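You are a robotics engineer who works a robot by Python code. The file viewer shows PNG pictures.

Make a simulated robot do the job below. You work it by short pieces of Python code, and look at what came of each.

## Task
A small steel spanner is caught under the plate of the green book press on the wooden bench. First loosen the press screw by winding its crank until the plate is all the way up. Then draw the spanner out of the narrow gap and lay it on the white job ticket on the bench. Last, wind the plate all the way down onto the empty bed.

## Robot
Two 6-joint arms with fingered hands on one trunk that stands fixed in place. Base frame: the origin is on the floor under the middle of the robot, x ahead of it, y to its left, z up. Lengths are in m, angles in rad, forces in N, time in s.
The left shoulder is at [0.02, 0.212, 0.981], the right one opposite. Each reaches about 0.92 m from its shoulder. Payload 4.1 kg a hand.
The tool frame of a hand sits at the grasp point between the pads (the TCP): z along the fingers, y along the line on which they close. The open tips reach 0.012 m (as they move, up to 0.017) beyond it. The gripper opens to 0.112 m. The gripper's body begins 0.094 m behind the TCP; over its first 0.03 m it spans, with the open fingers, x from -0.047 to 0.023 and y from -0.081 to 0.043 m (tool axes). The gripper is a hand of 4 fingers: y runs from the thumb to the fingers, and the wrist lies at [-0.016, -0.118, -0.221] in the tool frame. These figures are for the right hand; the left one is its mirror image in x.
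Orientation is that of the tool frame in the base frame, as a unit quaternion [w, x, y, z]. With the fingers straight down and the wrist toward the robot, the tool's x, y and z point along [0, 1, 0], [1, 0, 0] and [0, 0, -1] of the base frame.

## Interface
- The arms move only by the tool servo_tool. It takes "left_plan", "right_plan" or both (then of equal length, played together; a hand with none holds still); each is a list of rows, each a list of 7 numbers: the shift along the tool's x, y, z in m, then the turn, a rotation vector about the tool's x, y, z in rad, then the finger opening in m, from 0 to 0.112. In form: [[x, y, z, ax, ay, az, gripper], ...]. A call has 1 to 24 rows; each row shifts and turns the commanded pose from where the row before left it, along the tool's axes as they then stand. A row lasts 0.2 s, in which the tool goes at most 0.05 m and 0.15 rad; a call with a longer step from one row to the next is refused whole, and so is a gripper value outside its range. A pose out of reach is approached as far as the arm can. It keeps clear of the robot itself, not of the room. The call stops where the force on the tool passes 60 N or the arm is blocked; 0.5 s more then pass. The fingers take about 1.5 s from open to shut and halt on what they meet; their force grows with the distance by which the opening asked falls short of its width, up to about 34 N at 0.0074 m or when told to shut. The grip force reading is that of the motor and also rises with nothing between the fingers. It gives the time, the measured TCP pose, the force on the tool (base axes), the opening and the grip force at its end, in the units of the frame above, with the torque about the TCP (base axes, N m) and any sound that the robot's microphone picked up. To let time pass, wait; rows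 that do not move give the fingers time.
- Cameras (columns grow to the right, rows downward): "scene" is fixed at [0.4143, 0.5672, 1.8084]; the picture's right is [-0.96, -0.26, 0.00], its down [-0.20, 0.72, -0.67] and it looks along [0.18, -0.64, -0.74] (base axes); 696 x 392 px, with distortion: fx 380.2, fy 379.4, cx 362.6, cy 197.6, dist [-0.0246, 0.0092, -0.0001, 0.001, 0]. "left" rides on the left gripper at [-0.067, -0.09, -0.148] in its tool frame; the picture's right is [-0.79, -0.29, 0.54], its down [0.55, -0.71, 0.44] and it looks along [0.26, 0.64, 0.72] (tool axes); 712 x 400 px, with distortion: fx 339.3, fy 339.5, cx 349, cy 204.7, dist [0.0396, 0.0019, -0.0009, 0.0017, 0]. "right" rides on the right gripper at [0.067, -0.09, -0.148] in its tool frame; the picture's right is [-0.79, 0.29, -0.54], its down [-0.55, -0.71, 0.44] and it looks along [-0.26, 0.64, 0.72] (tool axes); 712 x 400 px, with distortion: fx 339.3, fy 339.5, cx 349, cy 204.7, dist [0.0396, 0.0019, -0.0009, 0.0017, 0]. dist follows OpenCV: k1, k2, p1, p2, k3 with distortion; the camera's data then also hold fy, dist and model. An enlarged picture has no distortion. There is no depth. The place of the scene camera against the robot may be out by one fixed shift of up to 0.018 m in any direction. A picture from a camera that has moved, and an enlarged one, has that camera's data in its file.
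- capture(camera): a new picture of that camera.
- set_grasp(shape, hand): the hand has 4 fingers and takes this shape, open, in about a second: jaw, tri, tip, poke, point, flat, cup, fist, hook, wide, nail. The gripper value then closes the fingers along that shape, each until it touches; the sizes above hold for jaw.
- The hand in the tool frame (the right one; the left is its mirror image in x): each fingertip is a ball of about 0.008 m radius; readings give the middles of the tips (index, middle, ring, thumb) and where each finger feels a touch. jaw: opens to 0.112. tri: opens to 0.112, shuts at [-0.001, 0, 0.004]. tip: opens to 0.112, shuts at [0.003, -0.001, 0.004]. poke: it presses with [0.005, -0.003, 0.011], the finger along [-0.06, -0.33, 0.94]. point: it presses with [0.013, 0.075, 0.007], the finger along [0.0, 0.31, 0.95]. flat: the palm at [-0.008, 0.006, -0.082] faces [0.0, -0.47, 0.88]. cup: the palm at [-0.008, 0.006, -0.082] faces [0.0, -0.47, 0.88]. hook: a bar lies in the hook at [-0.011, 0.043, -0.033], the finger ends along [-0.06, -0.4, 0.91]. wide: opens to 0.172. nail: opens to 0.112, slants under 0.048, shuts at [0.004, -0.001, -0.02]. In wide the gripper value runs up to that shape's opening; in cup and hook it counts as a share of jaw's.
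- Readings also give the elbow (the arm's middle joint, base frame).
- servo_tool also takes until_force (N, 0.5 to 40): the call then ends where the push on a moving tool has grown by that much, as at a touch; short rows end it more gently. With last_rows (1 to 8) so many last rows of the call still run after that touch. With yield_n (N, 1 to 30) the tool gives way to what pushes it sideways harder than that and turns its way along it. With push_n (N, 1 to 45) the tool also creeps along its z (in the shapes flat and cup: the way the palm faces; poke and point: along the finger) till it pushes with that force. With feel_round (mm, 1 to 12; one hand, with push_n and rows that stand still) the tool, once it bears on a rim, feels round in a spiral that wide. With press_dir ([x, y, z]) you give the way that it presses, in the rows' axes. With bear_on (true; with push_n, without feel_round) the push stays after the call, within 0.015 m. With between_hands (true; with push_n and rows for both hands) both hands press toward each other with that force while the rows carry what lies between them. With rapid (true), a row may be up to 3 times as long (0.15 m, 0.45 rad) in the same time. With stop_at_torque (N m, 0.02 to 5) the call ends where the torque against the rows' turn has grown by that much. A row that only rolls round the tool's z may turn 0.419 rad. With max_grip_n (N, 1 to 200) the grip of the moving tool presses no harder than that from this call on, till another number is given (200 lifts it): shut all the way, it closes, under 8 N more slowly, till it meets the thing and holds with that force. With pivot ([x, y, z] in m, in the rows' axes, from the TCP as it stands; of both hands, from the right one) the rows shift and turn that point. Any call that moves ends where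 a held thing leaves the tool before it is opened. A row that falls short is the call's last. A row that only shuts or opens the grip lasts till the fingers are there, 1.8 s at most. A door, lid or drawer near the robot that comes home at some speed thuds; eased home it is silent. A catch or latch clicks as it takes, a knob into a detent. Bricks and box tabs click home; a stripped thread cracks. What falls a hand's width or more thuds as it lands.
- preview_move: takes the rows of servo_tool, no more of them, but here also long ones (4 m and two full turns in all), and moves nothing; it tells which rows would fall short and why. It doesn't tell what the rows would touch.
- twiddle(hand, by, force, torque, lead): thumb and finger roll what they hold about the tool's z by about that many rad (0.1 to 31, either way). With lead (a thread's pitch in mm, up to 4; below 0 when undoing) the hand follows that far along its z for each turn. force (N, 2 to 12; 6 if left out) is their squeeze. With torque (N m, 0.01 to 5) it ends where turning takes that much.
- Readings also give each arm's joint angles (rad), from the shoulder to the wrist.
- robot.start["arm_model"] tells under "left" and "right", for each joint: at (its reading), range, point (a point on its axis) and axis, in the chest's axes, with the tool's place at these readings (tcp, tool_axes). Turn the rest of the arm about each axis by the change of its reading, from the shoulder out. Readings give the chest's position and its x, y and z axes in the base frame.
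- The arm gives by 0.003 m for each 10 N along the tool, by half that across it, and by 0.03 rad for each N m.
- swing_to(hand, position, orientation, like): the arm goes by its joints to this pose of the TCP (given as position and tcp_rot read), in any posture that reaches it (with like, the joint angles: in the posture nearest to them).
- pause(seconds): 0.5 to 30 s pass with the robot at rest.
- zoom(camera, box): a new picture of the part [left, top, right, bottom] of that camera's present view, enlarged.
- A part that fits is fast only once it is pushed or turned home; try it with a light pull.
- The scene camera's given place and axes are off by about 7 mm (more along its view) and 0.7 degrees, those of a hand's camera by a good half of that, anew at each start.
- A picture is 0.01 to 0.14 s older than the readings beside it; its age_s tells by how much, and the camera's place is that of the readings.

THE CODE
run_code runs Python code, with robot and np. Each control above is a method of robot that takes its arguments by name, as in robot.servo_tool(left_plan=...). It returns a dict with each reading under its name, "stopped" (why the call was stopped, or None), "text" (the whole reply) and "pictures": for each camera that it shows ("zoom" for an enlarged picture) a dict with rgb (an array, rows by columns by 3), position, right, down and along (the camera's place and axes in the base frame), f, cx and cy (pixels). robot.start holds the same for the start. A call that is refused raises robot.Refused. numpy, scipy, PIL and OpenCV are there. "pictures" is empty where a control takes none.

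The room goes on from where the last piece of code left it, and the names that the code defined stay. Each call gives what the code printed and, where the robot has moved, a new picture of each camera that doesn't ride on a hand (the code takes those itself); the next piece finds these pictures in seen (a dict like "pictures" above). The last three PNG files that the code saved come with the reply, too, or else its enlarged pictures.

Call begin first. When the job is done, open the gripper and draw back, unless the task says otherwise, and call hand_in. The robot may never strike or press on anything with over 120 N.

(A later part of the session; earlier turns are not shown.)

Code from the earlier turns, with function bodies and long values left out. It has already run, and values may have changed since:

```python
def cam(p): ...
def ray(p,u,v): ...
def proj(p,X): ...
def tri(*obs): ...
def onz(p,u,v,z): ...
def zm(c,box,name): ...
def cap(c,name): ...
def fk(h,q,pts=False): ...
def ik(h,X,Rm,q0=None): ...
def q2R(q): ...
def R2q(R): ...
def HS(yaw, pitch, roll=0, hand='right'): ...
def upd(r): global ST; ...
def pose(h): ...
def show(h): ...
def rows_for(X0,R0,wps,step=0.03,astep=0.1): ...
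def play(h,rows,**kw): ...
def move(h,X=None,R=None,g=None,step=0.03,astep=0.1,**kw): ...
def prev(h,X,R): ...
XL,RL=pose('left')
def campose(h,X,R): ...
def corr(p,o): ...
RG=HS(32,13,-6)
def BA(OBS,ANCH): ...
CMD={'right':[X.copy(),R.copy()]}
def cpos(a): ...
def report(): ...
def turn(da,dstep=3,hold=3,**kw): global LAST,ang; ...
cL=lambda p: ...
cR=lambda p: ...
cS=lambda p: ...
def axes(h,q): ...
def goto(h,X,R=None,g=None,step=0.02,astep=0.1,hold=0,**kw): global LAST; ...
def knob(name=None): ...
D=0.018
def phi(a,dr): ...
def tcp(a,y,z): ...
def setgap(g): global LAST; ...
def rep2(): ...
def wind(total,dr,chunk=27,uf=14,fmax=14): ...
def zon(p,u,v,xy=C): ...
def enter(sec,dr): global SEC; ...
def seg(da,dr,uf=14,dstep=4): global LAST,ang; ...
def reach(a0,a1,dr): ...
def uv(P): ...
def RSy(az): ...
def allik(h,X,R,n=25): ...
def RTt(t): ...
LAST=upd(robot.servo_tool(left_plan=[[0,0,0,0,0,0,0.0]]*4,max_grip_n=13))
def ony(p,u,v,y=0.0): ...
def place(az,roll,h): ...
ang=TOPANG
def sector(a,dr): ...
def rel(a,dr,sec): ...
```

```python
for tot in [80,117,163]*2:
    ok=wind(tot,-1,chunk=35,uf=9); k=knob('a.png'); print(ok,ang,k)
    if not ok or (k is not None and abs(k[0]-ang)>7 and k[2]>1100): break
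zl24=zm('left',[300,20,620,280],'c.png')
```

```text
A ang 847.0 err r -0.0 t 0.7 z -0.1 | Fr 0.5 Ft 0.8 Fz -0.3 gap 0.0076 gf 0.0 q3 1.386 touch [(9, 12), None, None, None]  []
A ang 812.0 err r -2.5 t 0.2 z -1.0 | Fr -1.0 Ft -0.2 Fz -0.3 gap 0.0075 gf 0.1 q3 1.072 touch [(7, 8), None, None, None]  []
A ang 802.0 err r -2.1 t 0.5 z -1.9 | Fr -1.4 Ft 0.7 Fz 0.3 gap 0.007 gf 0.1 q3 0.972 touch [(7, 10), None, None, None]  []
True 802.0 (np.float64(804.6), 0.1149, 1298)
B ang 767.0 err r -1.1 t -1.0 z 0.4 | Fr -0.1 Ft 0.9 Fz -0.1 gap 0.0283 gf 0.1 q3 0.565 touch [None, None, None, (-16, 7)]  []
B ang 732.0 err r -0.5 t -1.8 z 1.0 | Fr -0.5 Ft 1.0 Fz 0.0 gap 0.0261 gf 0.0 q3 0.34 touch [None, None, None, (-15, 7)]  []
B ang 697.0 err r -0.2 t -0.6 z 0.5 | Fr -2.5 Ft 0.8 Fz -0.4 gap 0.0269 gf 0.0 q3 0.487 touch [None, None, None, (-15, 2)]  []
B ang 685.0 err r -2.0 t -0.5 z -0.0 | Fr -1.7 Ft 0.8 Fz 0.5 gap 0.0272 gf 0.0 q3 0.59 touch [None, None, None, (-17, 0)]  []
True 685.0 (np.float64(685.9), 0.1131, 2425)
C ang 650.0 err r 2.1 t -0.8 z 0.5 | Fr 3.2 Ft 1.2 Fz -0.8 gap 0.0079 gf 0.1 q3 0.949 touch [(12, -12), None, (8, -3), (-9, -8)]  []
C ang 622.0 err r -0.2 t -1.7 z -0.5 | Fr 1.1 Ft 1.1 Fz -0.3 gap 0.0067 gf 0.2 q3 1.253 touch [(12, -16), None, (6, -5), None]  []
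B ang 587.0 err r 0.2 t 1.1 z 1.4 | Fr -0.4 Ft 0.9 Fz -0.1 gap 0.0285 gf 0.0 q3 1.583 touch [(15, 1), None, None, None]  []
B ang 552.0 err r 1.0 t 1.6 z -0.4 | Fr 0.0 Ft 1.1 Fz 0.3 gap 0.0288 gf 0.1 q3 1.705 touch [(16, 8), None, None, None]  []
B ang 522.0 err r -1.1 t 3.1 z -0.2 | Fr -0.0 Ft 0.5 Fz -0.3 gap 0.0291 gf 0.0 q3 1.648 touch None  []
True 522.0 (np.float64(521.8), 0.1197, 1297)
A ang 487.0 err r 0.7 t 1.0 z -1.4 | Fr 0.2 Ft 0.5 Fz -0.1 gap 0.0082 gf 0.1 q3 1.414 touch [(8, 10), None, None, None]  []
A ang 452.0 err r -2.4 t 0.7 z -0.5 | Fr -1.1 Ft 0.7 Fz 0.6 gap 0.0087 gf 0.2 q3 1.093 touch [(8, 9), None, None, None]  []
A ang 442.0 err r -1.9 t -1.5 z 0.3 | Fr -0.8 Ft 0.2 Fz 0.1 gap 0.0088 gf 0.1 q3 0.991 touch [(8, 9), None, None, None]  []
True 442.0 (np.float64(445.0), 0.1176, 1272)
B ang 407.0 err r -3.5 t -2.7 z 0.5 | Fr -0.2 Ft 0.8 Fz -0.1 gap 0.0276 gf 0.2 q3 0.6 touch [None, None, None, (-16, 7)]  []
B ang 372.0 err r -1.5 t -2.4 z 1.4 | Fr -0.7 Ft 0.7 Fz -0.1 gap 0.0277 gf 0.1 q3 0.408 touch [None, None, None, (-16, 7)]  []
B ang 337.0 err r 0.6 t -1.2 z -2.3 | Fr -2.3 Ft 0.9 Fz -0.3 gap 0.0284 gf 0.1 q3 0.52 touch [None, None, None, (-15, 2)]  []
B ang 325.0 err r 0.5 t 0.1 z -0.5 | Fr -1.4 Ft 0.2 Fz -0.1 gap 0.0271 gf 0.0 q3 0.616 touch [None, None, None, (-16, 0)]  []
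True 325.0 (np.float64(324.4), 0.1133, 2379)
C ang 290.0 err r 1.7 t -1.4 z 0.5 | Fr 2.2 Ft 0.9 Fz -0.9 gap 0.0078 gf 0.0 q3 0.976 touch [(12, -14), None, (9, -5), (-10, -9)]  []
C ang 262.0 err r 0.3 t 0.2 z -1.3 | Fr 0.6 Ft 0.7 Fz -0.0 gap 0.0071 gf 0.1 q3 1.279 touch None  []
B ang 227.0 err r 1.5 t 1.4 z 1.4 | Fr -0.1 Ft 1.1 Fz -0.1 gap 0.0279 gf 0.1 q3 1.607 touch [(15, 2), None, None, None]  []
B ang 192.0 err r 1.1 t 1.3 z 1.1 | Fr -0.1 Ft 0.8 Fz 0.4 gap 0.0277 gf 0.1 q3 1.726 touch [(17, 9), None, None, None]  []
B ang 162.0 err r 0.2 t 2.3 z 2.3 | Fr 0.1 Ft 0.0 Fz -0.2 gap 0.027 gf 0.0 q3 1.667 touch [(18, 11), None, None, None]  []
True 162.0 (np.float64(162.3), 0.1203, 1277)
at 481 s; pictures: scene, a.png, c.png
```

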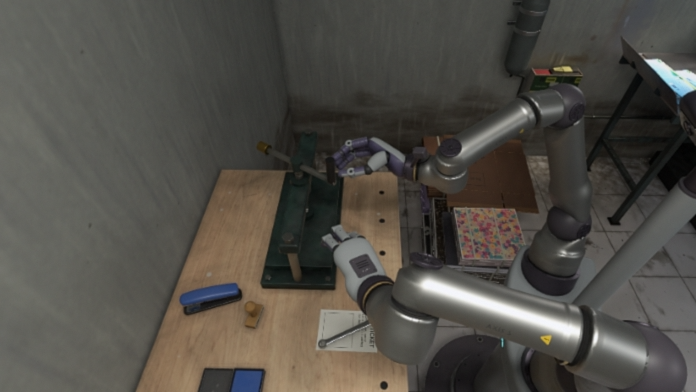

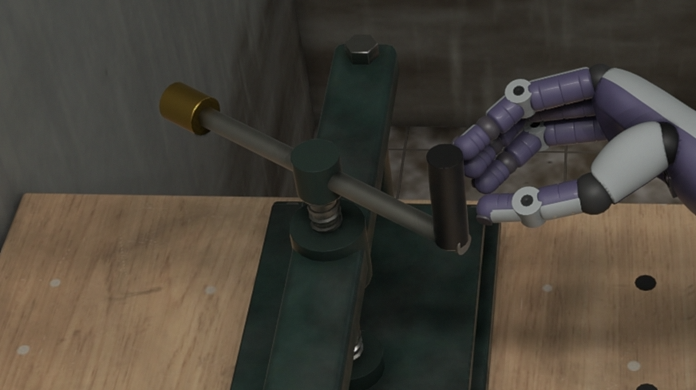

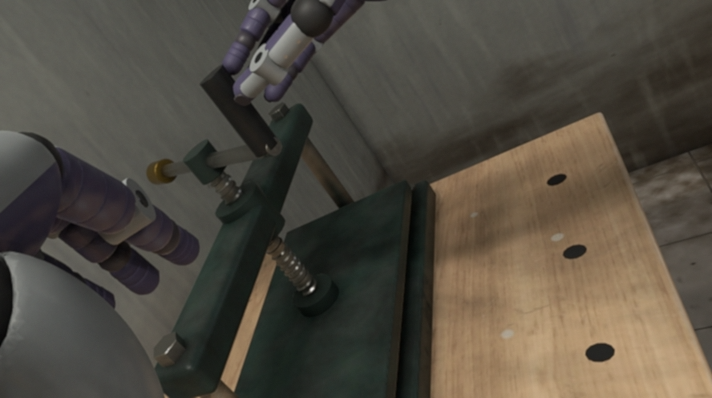

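```python
for tot in [80,117,163,80,117]:
    ok=wind(tot,-1,chunk=30,uf=9); k=knob('a.png'); print(ok,ang,k)
    if not ok or (k is not None and abs(k[0]-ang)>7 and k[2]>1100): break
zl24=zm('left',[300,20,620,280],'c.png')
zl25=zm('left',[400,260,540,370],'b.png')
```

```text
A ang 132.0 err r -0.7 t 0.8 z 0.3 | Fr 0.2 Ft 0.9 Fz 0.0 gap 0.0075 gf 0.1 q3 1.471 touch [(9, 11), None, None, None]  []
A ang 102.0 err r -0.5 t -0.7 z -0.3 | Fr -0.3 Ft 0.8 Fz -0.2 gap 0.0077 gf 0.2 q3 1.21 touch [(9, 10), None, None, None]  []
A ang 82.0 err r -2.7 t 1.0 z 1.4 | Fr -1.4 Ft 0.4 Fz -0.5 gap 0.0068 gf 0.1 q3 1.016 touch [(8, 10), None, None, None]  []
True 82.0 (np.float64(85.8), 0.1193, 1248)
B ang 52.0 err r -2.2 t -0.7 z -0.0 | Fr -0.0 Ft 0.6 Fz -0.0 gap 0.0288 gf 0.0 q3 0.681 touch [None, None, None, (-16, 8)]  []
B ang 22.0 err r -1.0 t -0.9 z 0.9 | Fr -0.0 Ft 0.8 Fz -0.2 gap 0.0273 gf 0.0 q3 0.457 touch [None, None, None, (-14, 6)]  []
B ang -8.0 err r -0.4 t -2.5 z -0.2 | Fr -2.2 Ft 0.4 Fz -0.4 gap 0.0271 gf 0.1 q3 0.497 touch [None, None, None, (-16, 4)]  []
B ang -35.0 err r 0.3 t -1.0 z 1.1 | Fr -1.8 Ft 0.8 Fz 0.7 gap 0.0276 gf 0.0 q3 0.642 touch [None, None, None, (-16, 0)]  []
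True -35.0 (np.float64(-36.2), 0.113, 2313)
C ang -65.0 err r 2.6 t -1.3 z 0.6 | Fr 3.7 Ft 1.1 Fz 1.0 gap 0.0073 gf 0.0 q3 0.941 touch [(12, -7), None, (7, 0), (-9, -4)]  []
C ang -95.0 err r 2.2 t -1.2 z 0.5 | Fr -0.7 Ft 0.4 Fz 0.1 gap 0.0051 gf 0.8 q3 1.271 touch [(10, -15), None, None, (-11, -11)]  []
C ang -98.0 err r 2.0 t -0.6 z 0.9 | Fr 0.5 Ft 1.1 Fz 0.2 gap 0.0056 gf 0.9 q3 1.299 touch [(11, -15), None, (6, -4), (-10, -12)]  []
B ang -128.0 err r 0.7 t -0.2 z 0.8 | Fr -0.2 Ft 1.0 Fz -0.1 gap 0.0276 gf 0.2 q3 1.6 touch [(16, 1), None, None, None]  []
B ang -158.0 err r 1.1 t 0.8 z -0.8 | Fr -0.1 Ft 0.6 Fz 0.5 gap 0.0277 gf 0.1 q3 1.737 touch [(15, 7), None, None, None]  []
B ang -188.0 err r 1.0 t 3.1 z -0.5 | Fr 0.1 Ft 0.6 Fz -0.0 gap 0.0262 gf 0.2 q3 1.728 touch [(18, 10), None, None, None]  []
B ang -198.0 err r 1.6 t 1.2 z -0.3 | Fr 0.3 Ft 0.7 Fz -0.2 gap 0.0267 gf 0.0 q3 1.693 touch [(19, 11), None, None, None]  []
True -198.0 (np.float64(-197.8), 0.1208, 1260)
A ang -228.0 err r -1.2 t 0.8 z 1.0 | Fr 0.7 Ft 0.6 Fz 0.2 gap 0.0072 gf 0.0 q3 1.491 touch [(9, 12), None, None, None]  []
A ang -258.0 err r 0.7 t 3.3 z -0.3 | Fr -0.8 Ft 0.6 Fz 0.5 gap 0.0078 gf 0.0 q3 1.239 touch [(9, 10), None, None, None]  []
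A ang -278.0 err r -2.2 t 0.5 z -0.6 | Fr -1.1 Ft 0.5 Fz -0.2 gap 0.0088 gf 0.0 q3 1.045 touch [(9, 10), None, None, None]  []
True -278.0 (np.float64(-273.6), 0.1204, 1208)
B ang -308.0 err r -2.6 t 0.9 z 0.6 | Fr -0.5 Ft 0.8 Fz 0.4 gap 0.0301 gf 0.0 q3 0.71 touch None  []
B ang -338.0 err r -0.8 t -0.1 z -0.6 | Fr 0.6 Ft 0.5 Fz -0.3 gap 0.0299 gf 0.2 q3 0.471 touch [None, None, None, (-13, 4)]  []
B ang -368.0 err r 1.7 t -1.9 z -0.6 | Fr -2.1 Ft 0.6 Fz -0.2 gap 0.0281 gf 0.1 q3 0.511 touch [None, None, None, (-16, 3)]  []
B ang -395.0 err r 1.2 t -1.8 z -0.7 | Fr -2.3 Ft 0.9 Fz 0.1 gap 0.0286 gf 0.1 q3 0.667 touch [None, None, None, (-17, -1)]  []
True -395.0 (np.float64(-395.9), 0.1133, 2258)
at 562 s; pictures: scene, a.png, c.png, b.png
```

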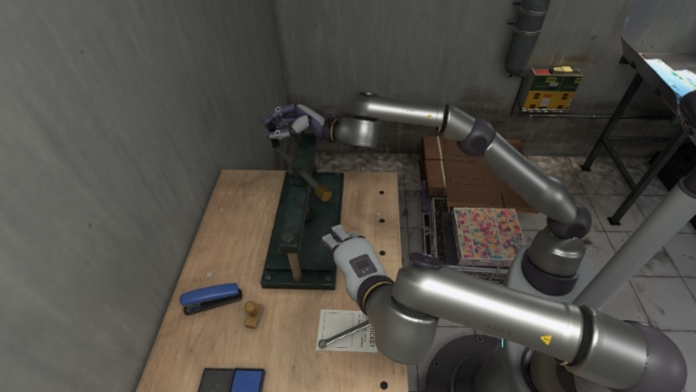

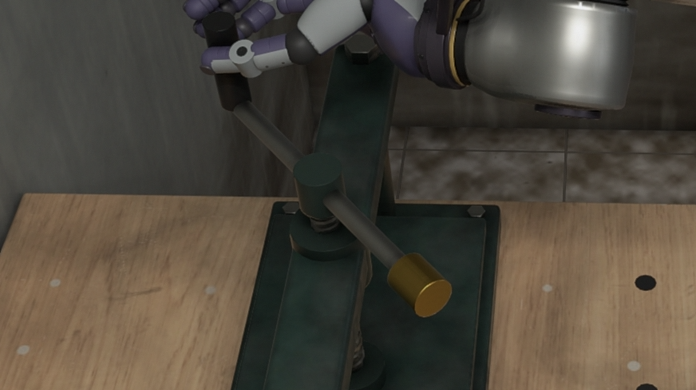

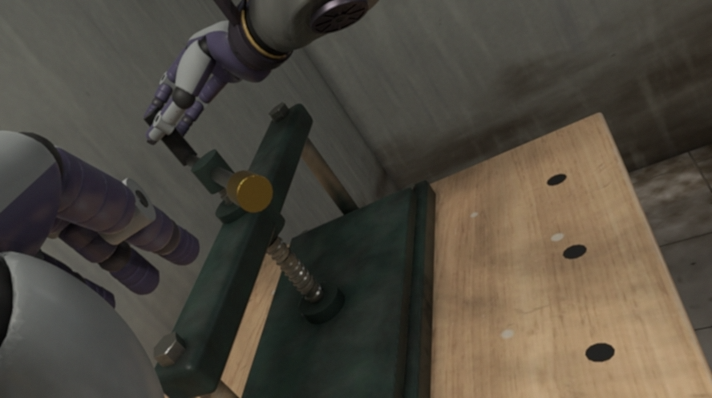

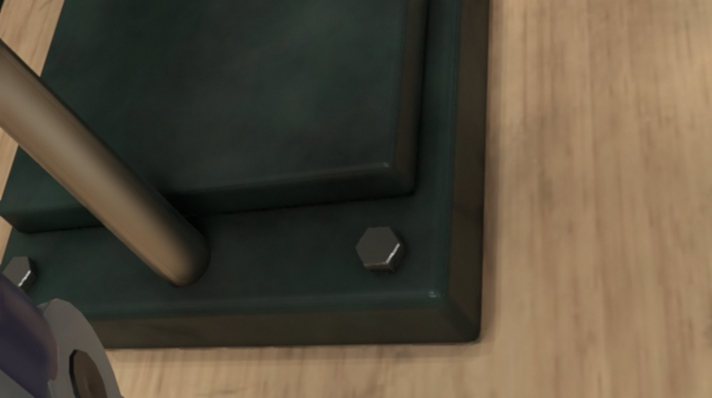

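```python
ok=wind(163,-1,chunk=20,uf=9); k=knob('a.png'); print(ok,ang,k)
print(LAST['text'].split('\n')[-3:])
zl25=zm('left',[400,260,540,370],'b.png')
zr25=zm('right',[250,180,450,400],'c.png')
```

```text
C ang -415.0 err r 1.2 t -2.2 z 0.1 | Fr 2.9 Ft 0.9 Fz -0.5 gap 0.0083 gf 0.0 q3 0.852 touch [(12, -13), None, (7, -2), (-10, -6)]  []
C ang -435.0 err r 1.5 t -1.3 z 0.4 | Fr 2.4 Ft 1.3 Fz -0.2 gap 0.0076 gf 0.0 q3 1.08 touch [(12, -16), None, (6, -2), None]  []
C ang -438.3 err r 0.0 t 0.0 z 0.0 | Fr 4.8 Ft 4.7 Fz -0.4 gap 0.009 gf 0.0 q3 1.11 touch [(11, -8), (8, 0), (8, -1), (-10, -6)] stopped in row 3 (right hand): the force on the tool changed by as much as was asked; the commanded pose now lies on the row's line, as far along as the tool got []
False -438.31658291457285 (np.float64(-437.1), 0.1142, 2469)
['chest position: [0.0007, -0.0005, 0.9805]', 'chest axes: [[1.0, -0.0002, -0.0002], [0.0002, 1.0, 0.0001], [0.0002, -0.0001, 1.0]]', "stopped in row 3 (right hand): the force on the tool changed by as much as was asked; the commanded pose now lies on the row's line, as far along as the tool got"]
at 575 s; pictures: scene, a.png, b.png, c.png
```

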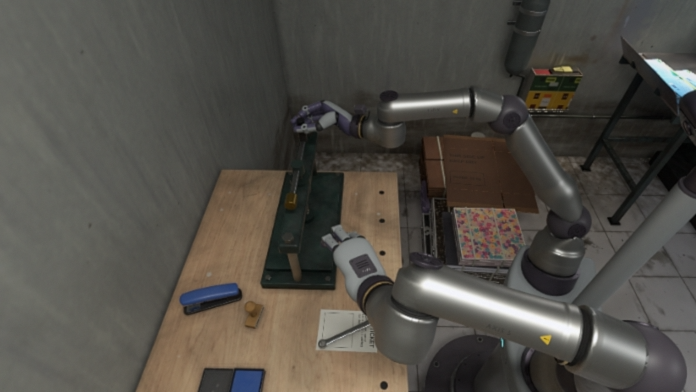

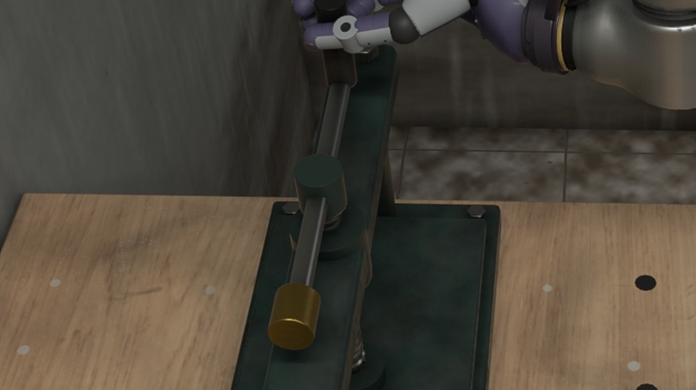

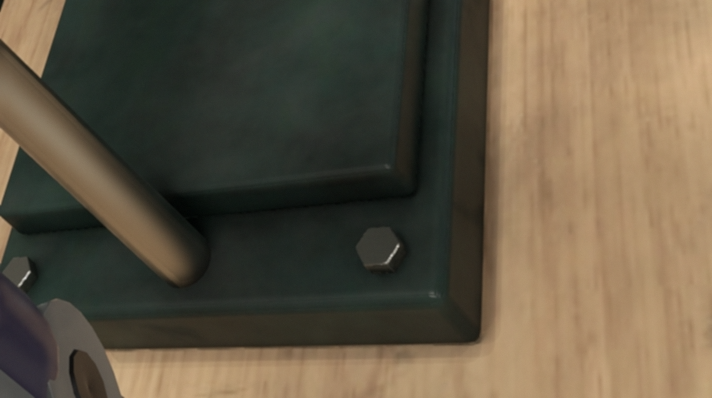

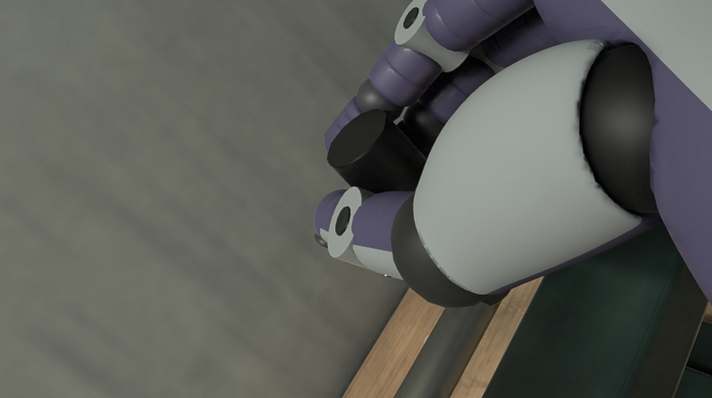

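```python
k0=knob()
seg(4,-1,uf=9,dstep=1); print(k0,knob())
CMD['right']=list(pose('right'))
goto('right',tcp(-437,0,-0.022),RG,step=0.002,hold=2); show('right')
setgap(0.06)
goto('right',tcp(-437,0,0.05),RG,step=0.012,until_force=4); show('right')
goto('right',np.array([0.58,-0.20,1.26]),RG,g=0.112,step=0.03,hold=3); show('right')
print(knob('a.png'))
```

```text
C ang -438.6 err r 0.0 t 0.0 z 0.0 | Fr 5.8 Ft 7.1 Fz 0.4 gap 0.01 gf 5.3 q3 1.11 touch [(13, -9), (8, -1), (10, -2), (-8, -7)] stopped in row 4 (right hand): the force on the tool changed by as much as was asked; the commanded pose now lies on the row's line, as far along as the tool got []
(np.float64(-437.1), 0.1142, 2453) (np.float64(-437.1), 0.1142, 2455)
STOPPED stopped in row 6 (right hand): the held thing left the tool; the commanded pose is now the measured one
right pos [ 0.7878 -0.1652  1.1834] F [ 2.4 -2.1  0.4] M [-0.01  0.    0.02] gap 0.0083 gf 0.0 q [-0.22   0.656  0.     1.079  1.361 -0.353 -0.311] stopped stopped in row 6 (right hand): the held thing left the tool; the commanded pose is now the measured one
right pos [ 0.7297 -0.2046  1.1848] F [-0.6  0.  -0.3] M [-0.02  0.01  0.  ] gap 0.0596 gf 0.0 q [-0.215  0.469  0.     1.408  1.016 -0.405  0.051] stopped None
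right pos [ 0.5801 -0.1992  1.2592] F [-0.1 -0.5 -0.3] M [-0.02  0.    0.01] gap 0.1067 gf 0.1 q [-0.349  0.052  0.     1.74   1.318 -0.492 -0.244] stopped None
(np.float64(-437.1), 0.1142, 2438)
at 588 s; pictures: scene, a.png
```

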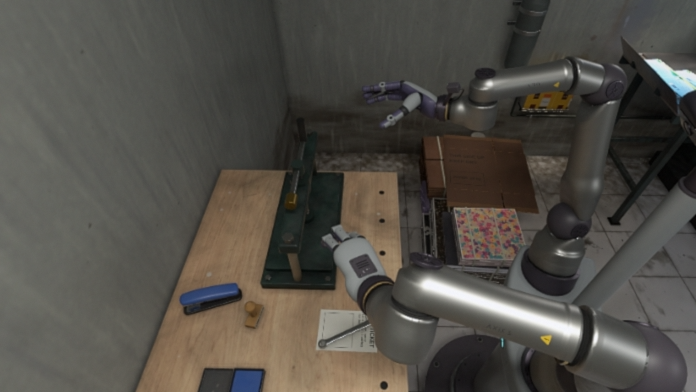

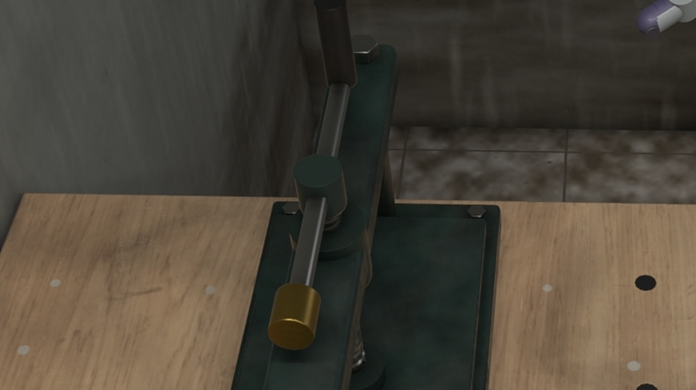

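```python
goto('right',np.array([0.46,-0.20,1.28]),RG,step=0.03,hold=2); show('right')
goto('left',np.array([0.33,0.14,1.26]),RL,step=0.035,hold=3); show('left')
upd(robot.pause(seconds=2))
print(knob())
zf=zm('scene',[170,110,420,392],'a.png')
Lf=cap('left','b.png')
px=proj(cL(Lf),[0.62,0.05,0.9])
zf2=zm('left',[int(px[0]-130),max(0,int(px[1]-110)),int(px[0]+130),int(px[1]+150)],'c.png')
```

```text
right pos [ 0.4618 -0.1987  1.2824] F [1.4 0.3 1.1] M [ 0.02 -0.01  0.01] gap 0.1067 gf 0.2 q [-0.518 -0.246  0.     1.953  1.522 -0.644 -0.45 ] stopped None
left pos [0.3298 0.1409 1.259 ] F [ 0.3 -0.8 -0.6] M [ 0.01 -0.05  0.  ] gap 0.1053 gf 0.0 q [-1.004 -0.082  0.     1.637 -0.689  1.461  0.853] stopped None
(np.float64(-436.9), 0.1142, 2453)
at 597 s; pictures: scene, a.png, b.png, c.png
```

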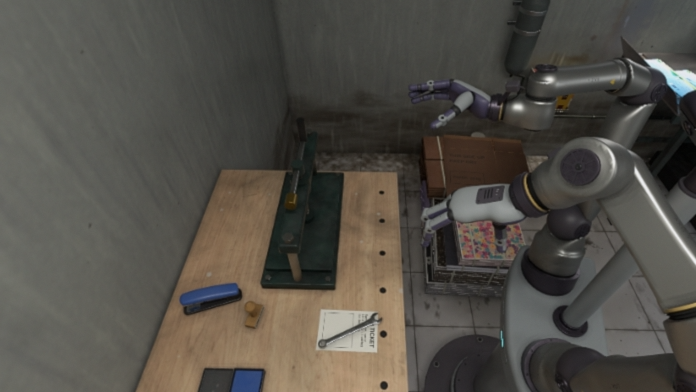

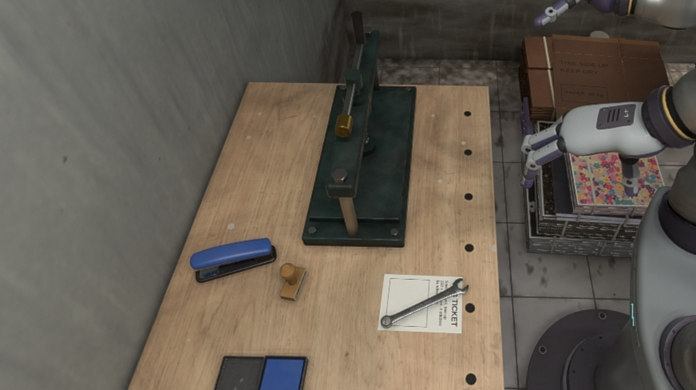

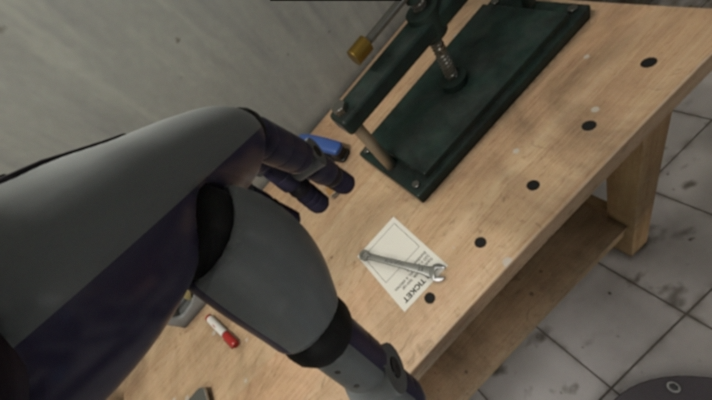

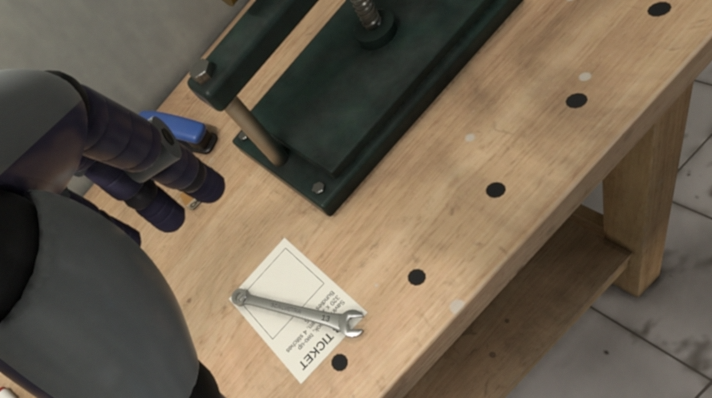

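Request:
hand_in()

```text
Handed in.
```

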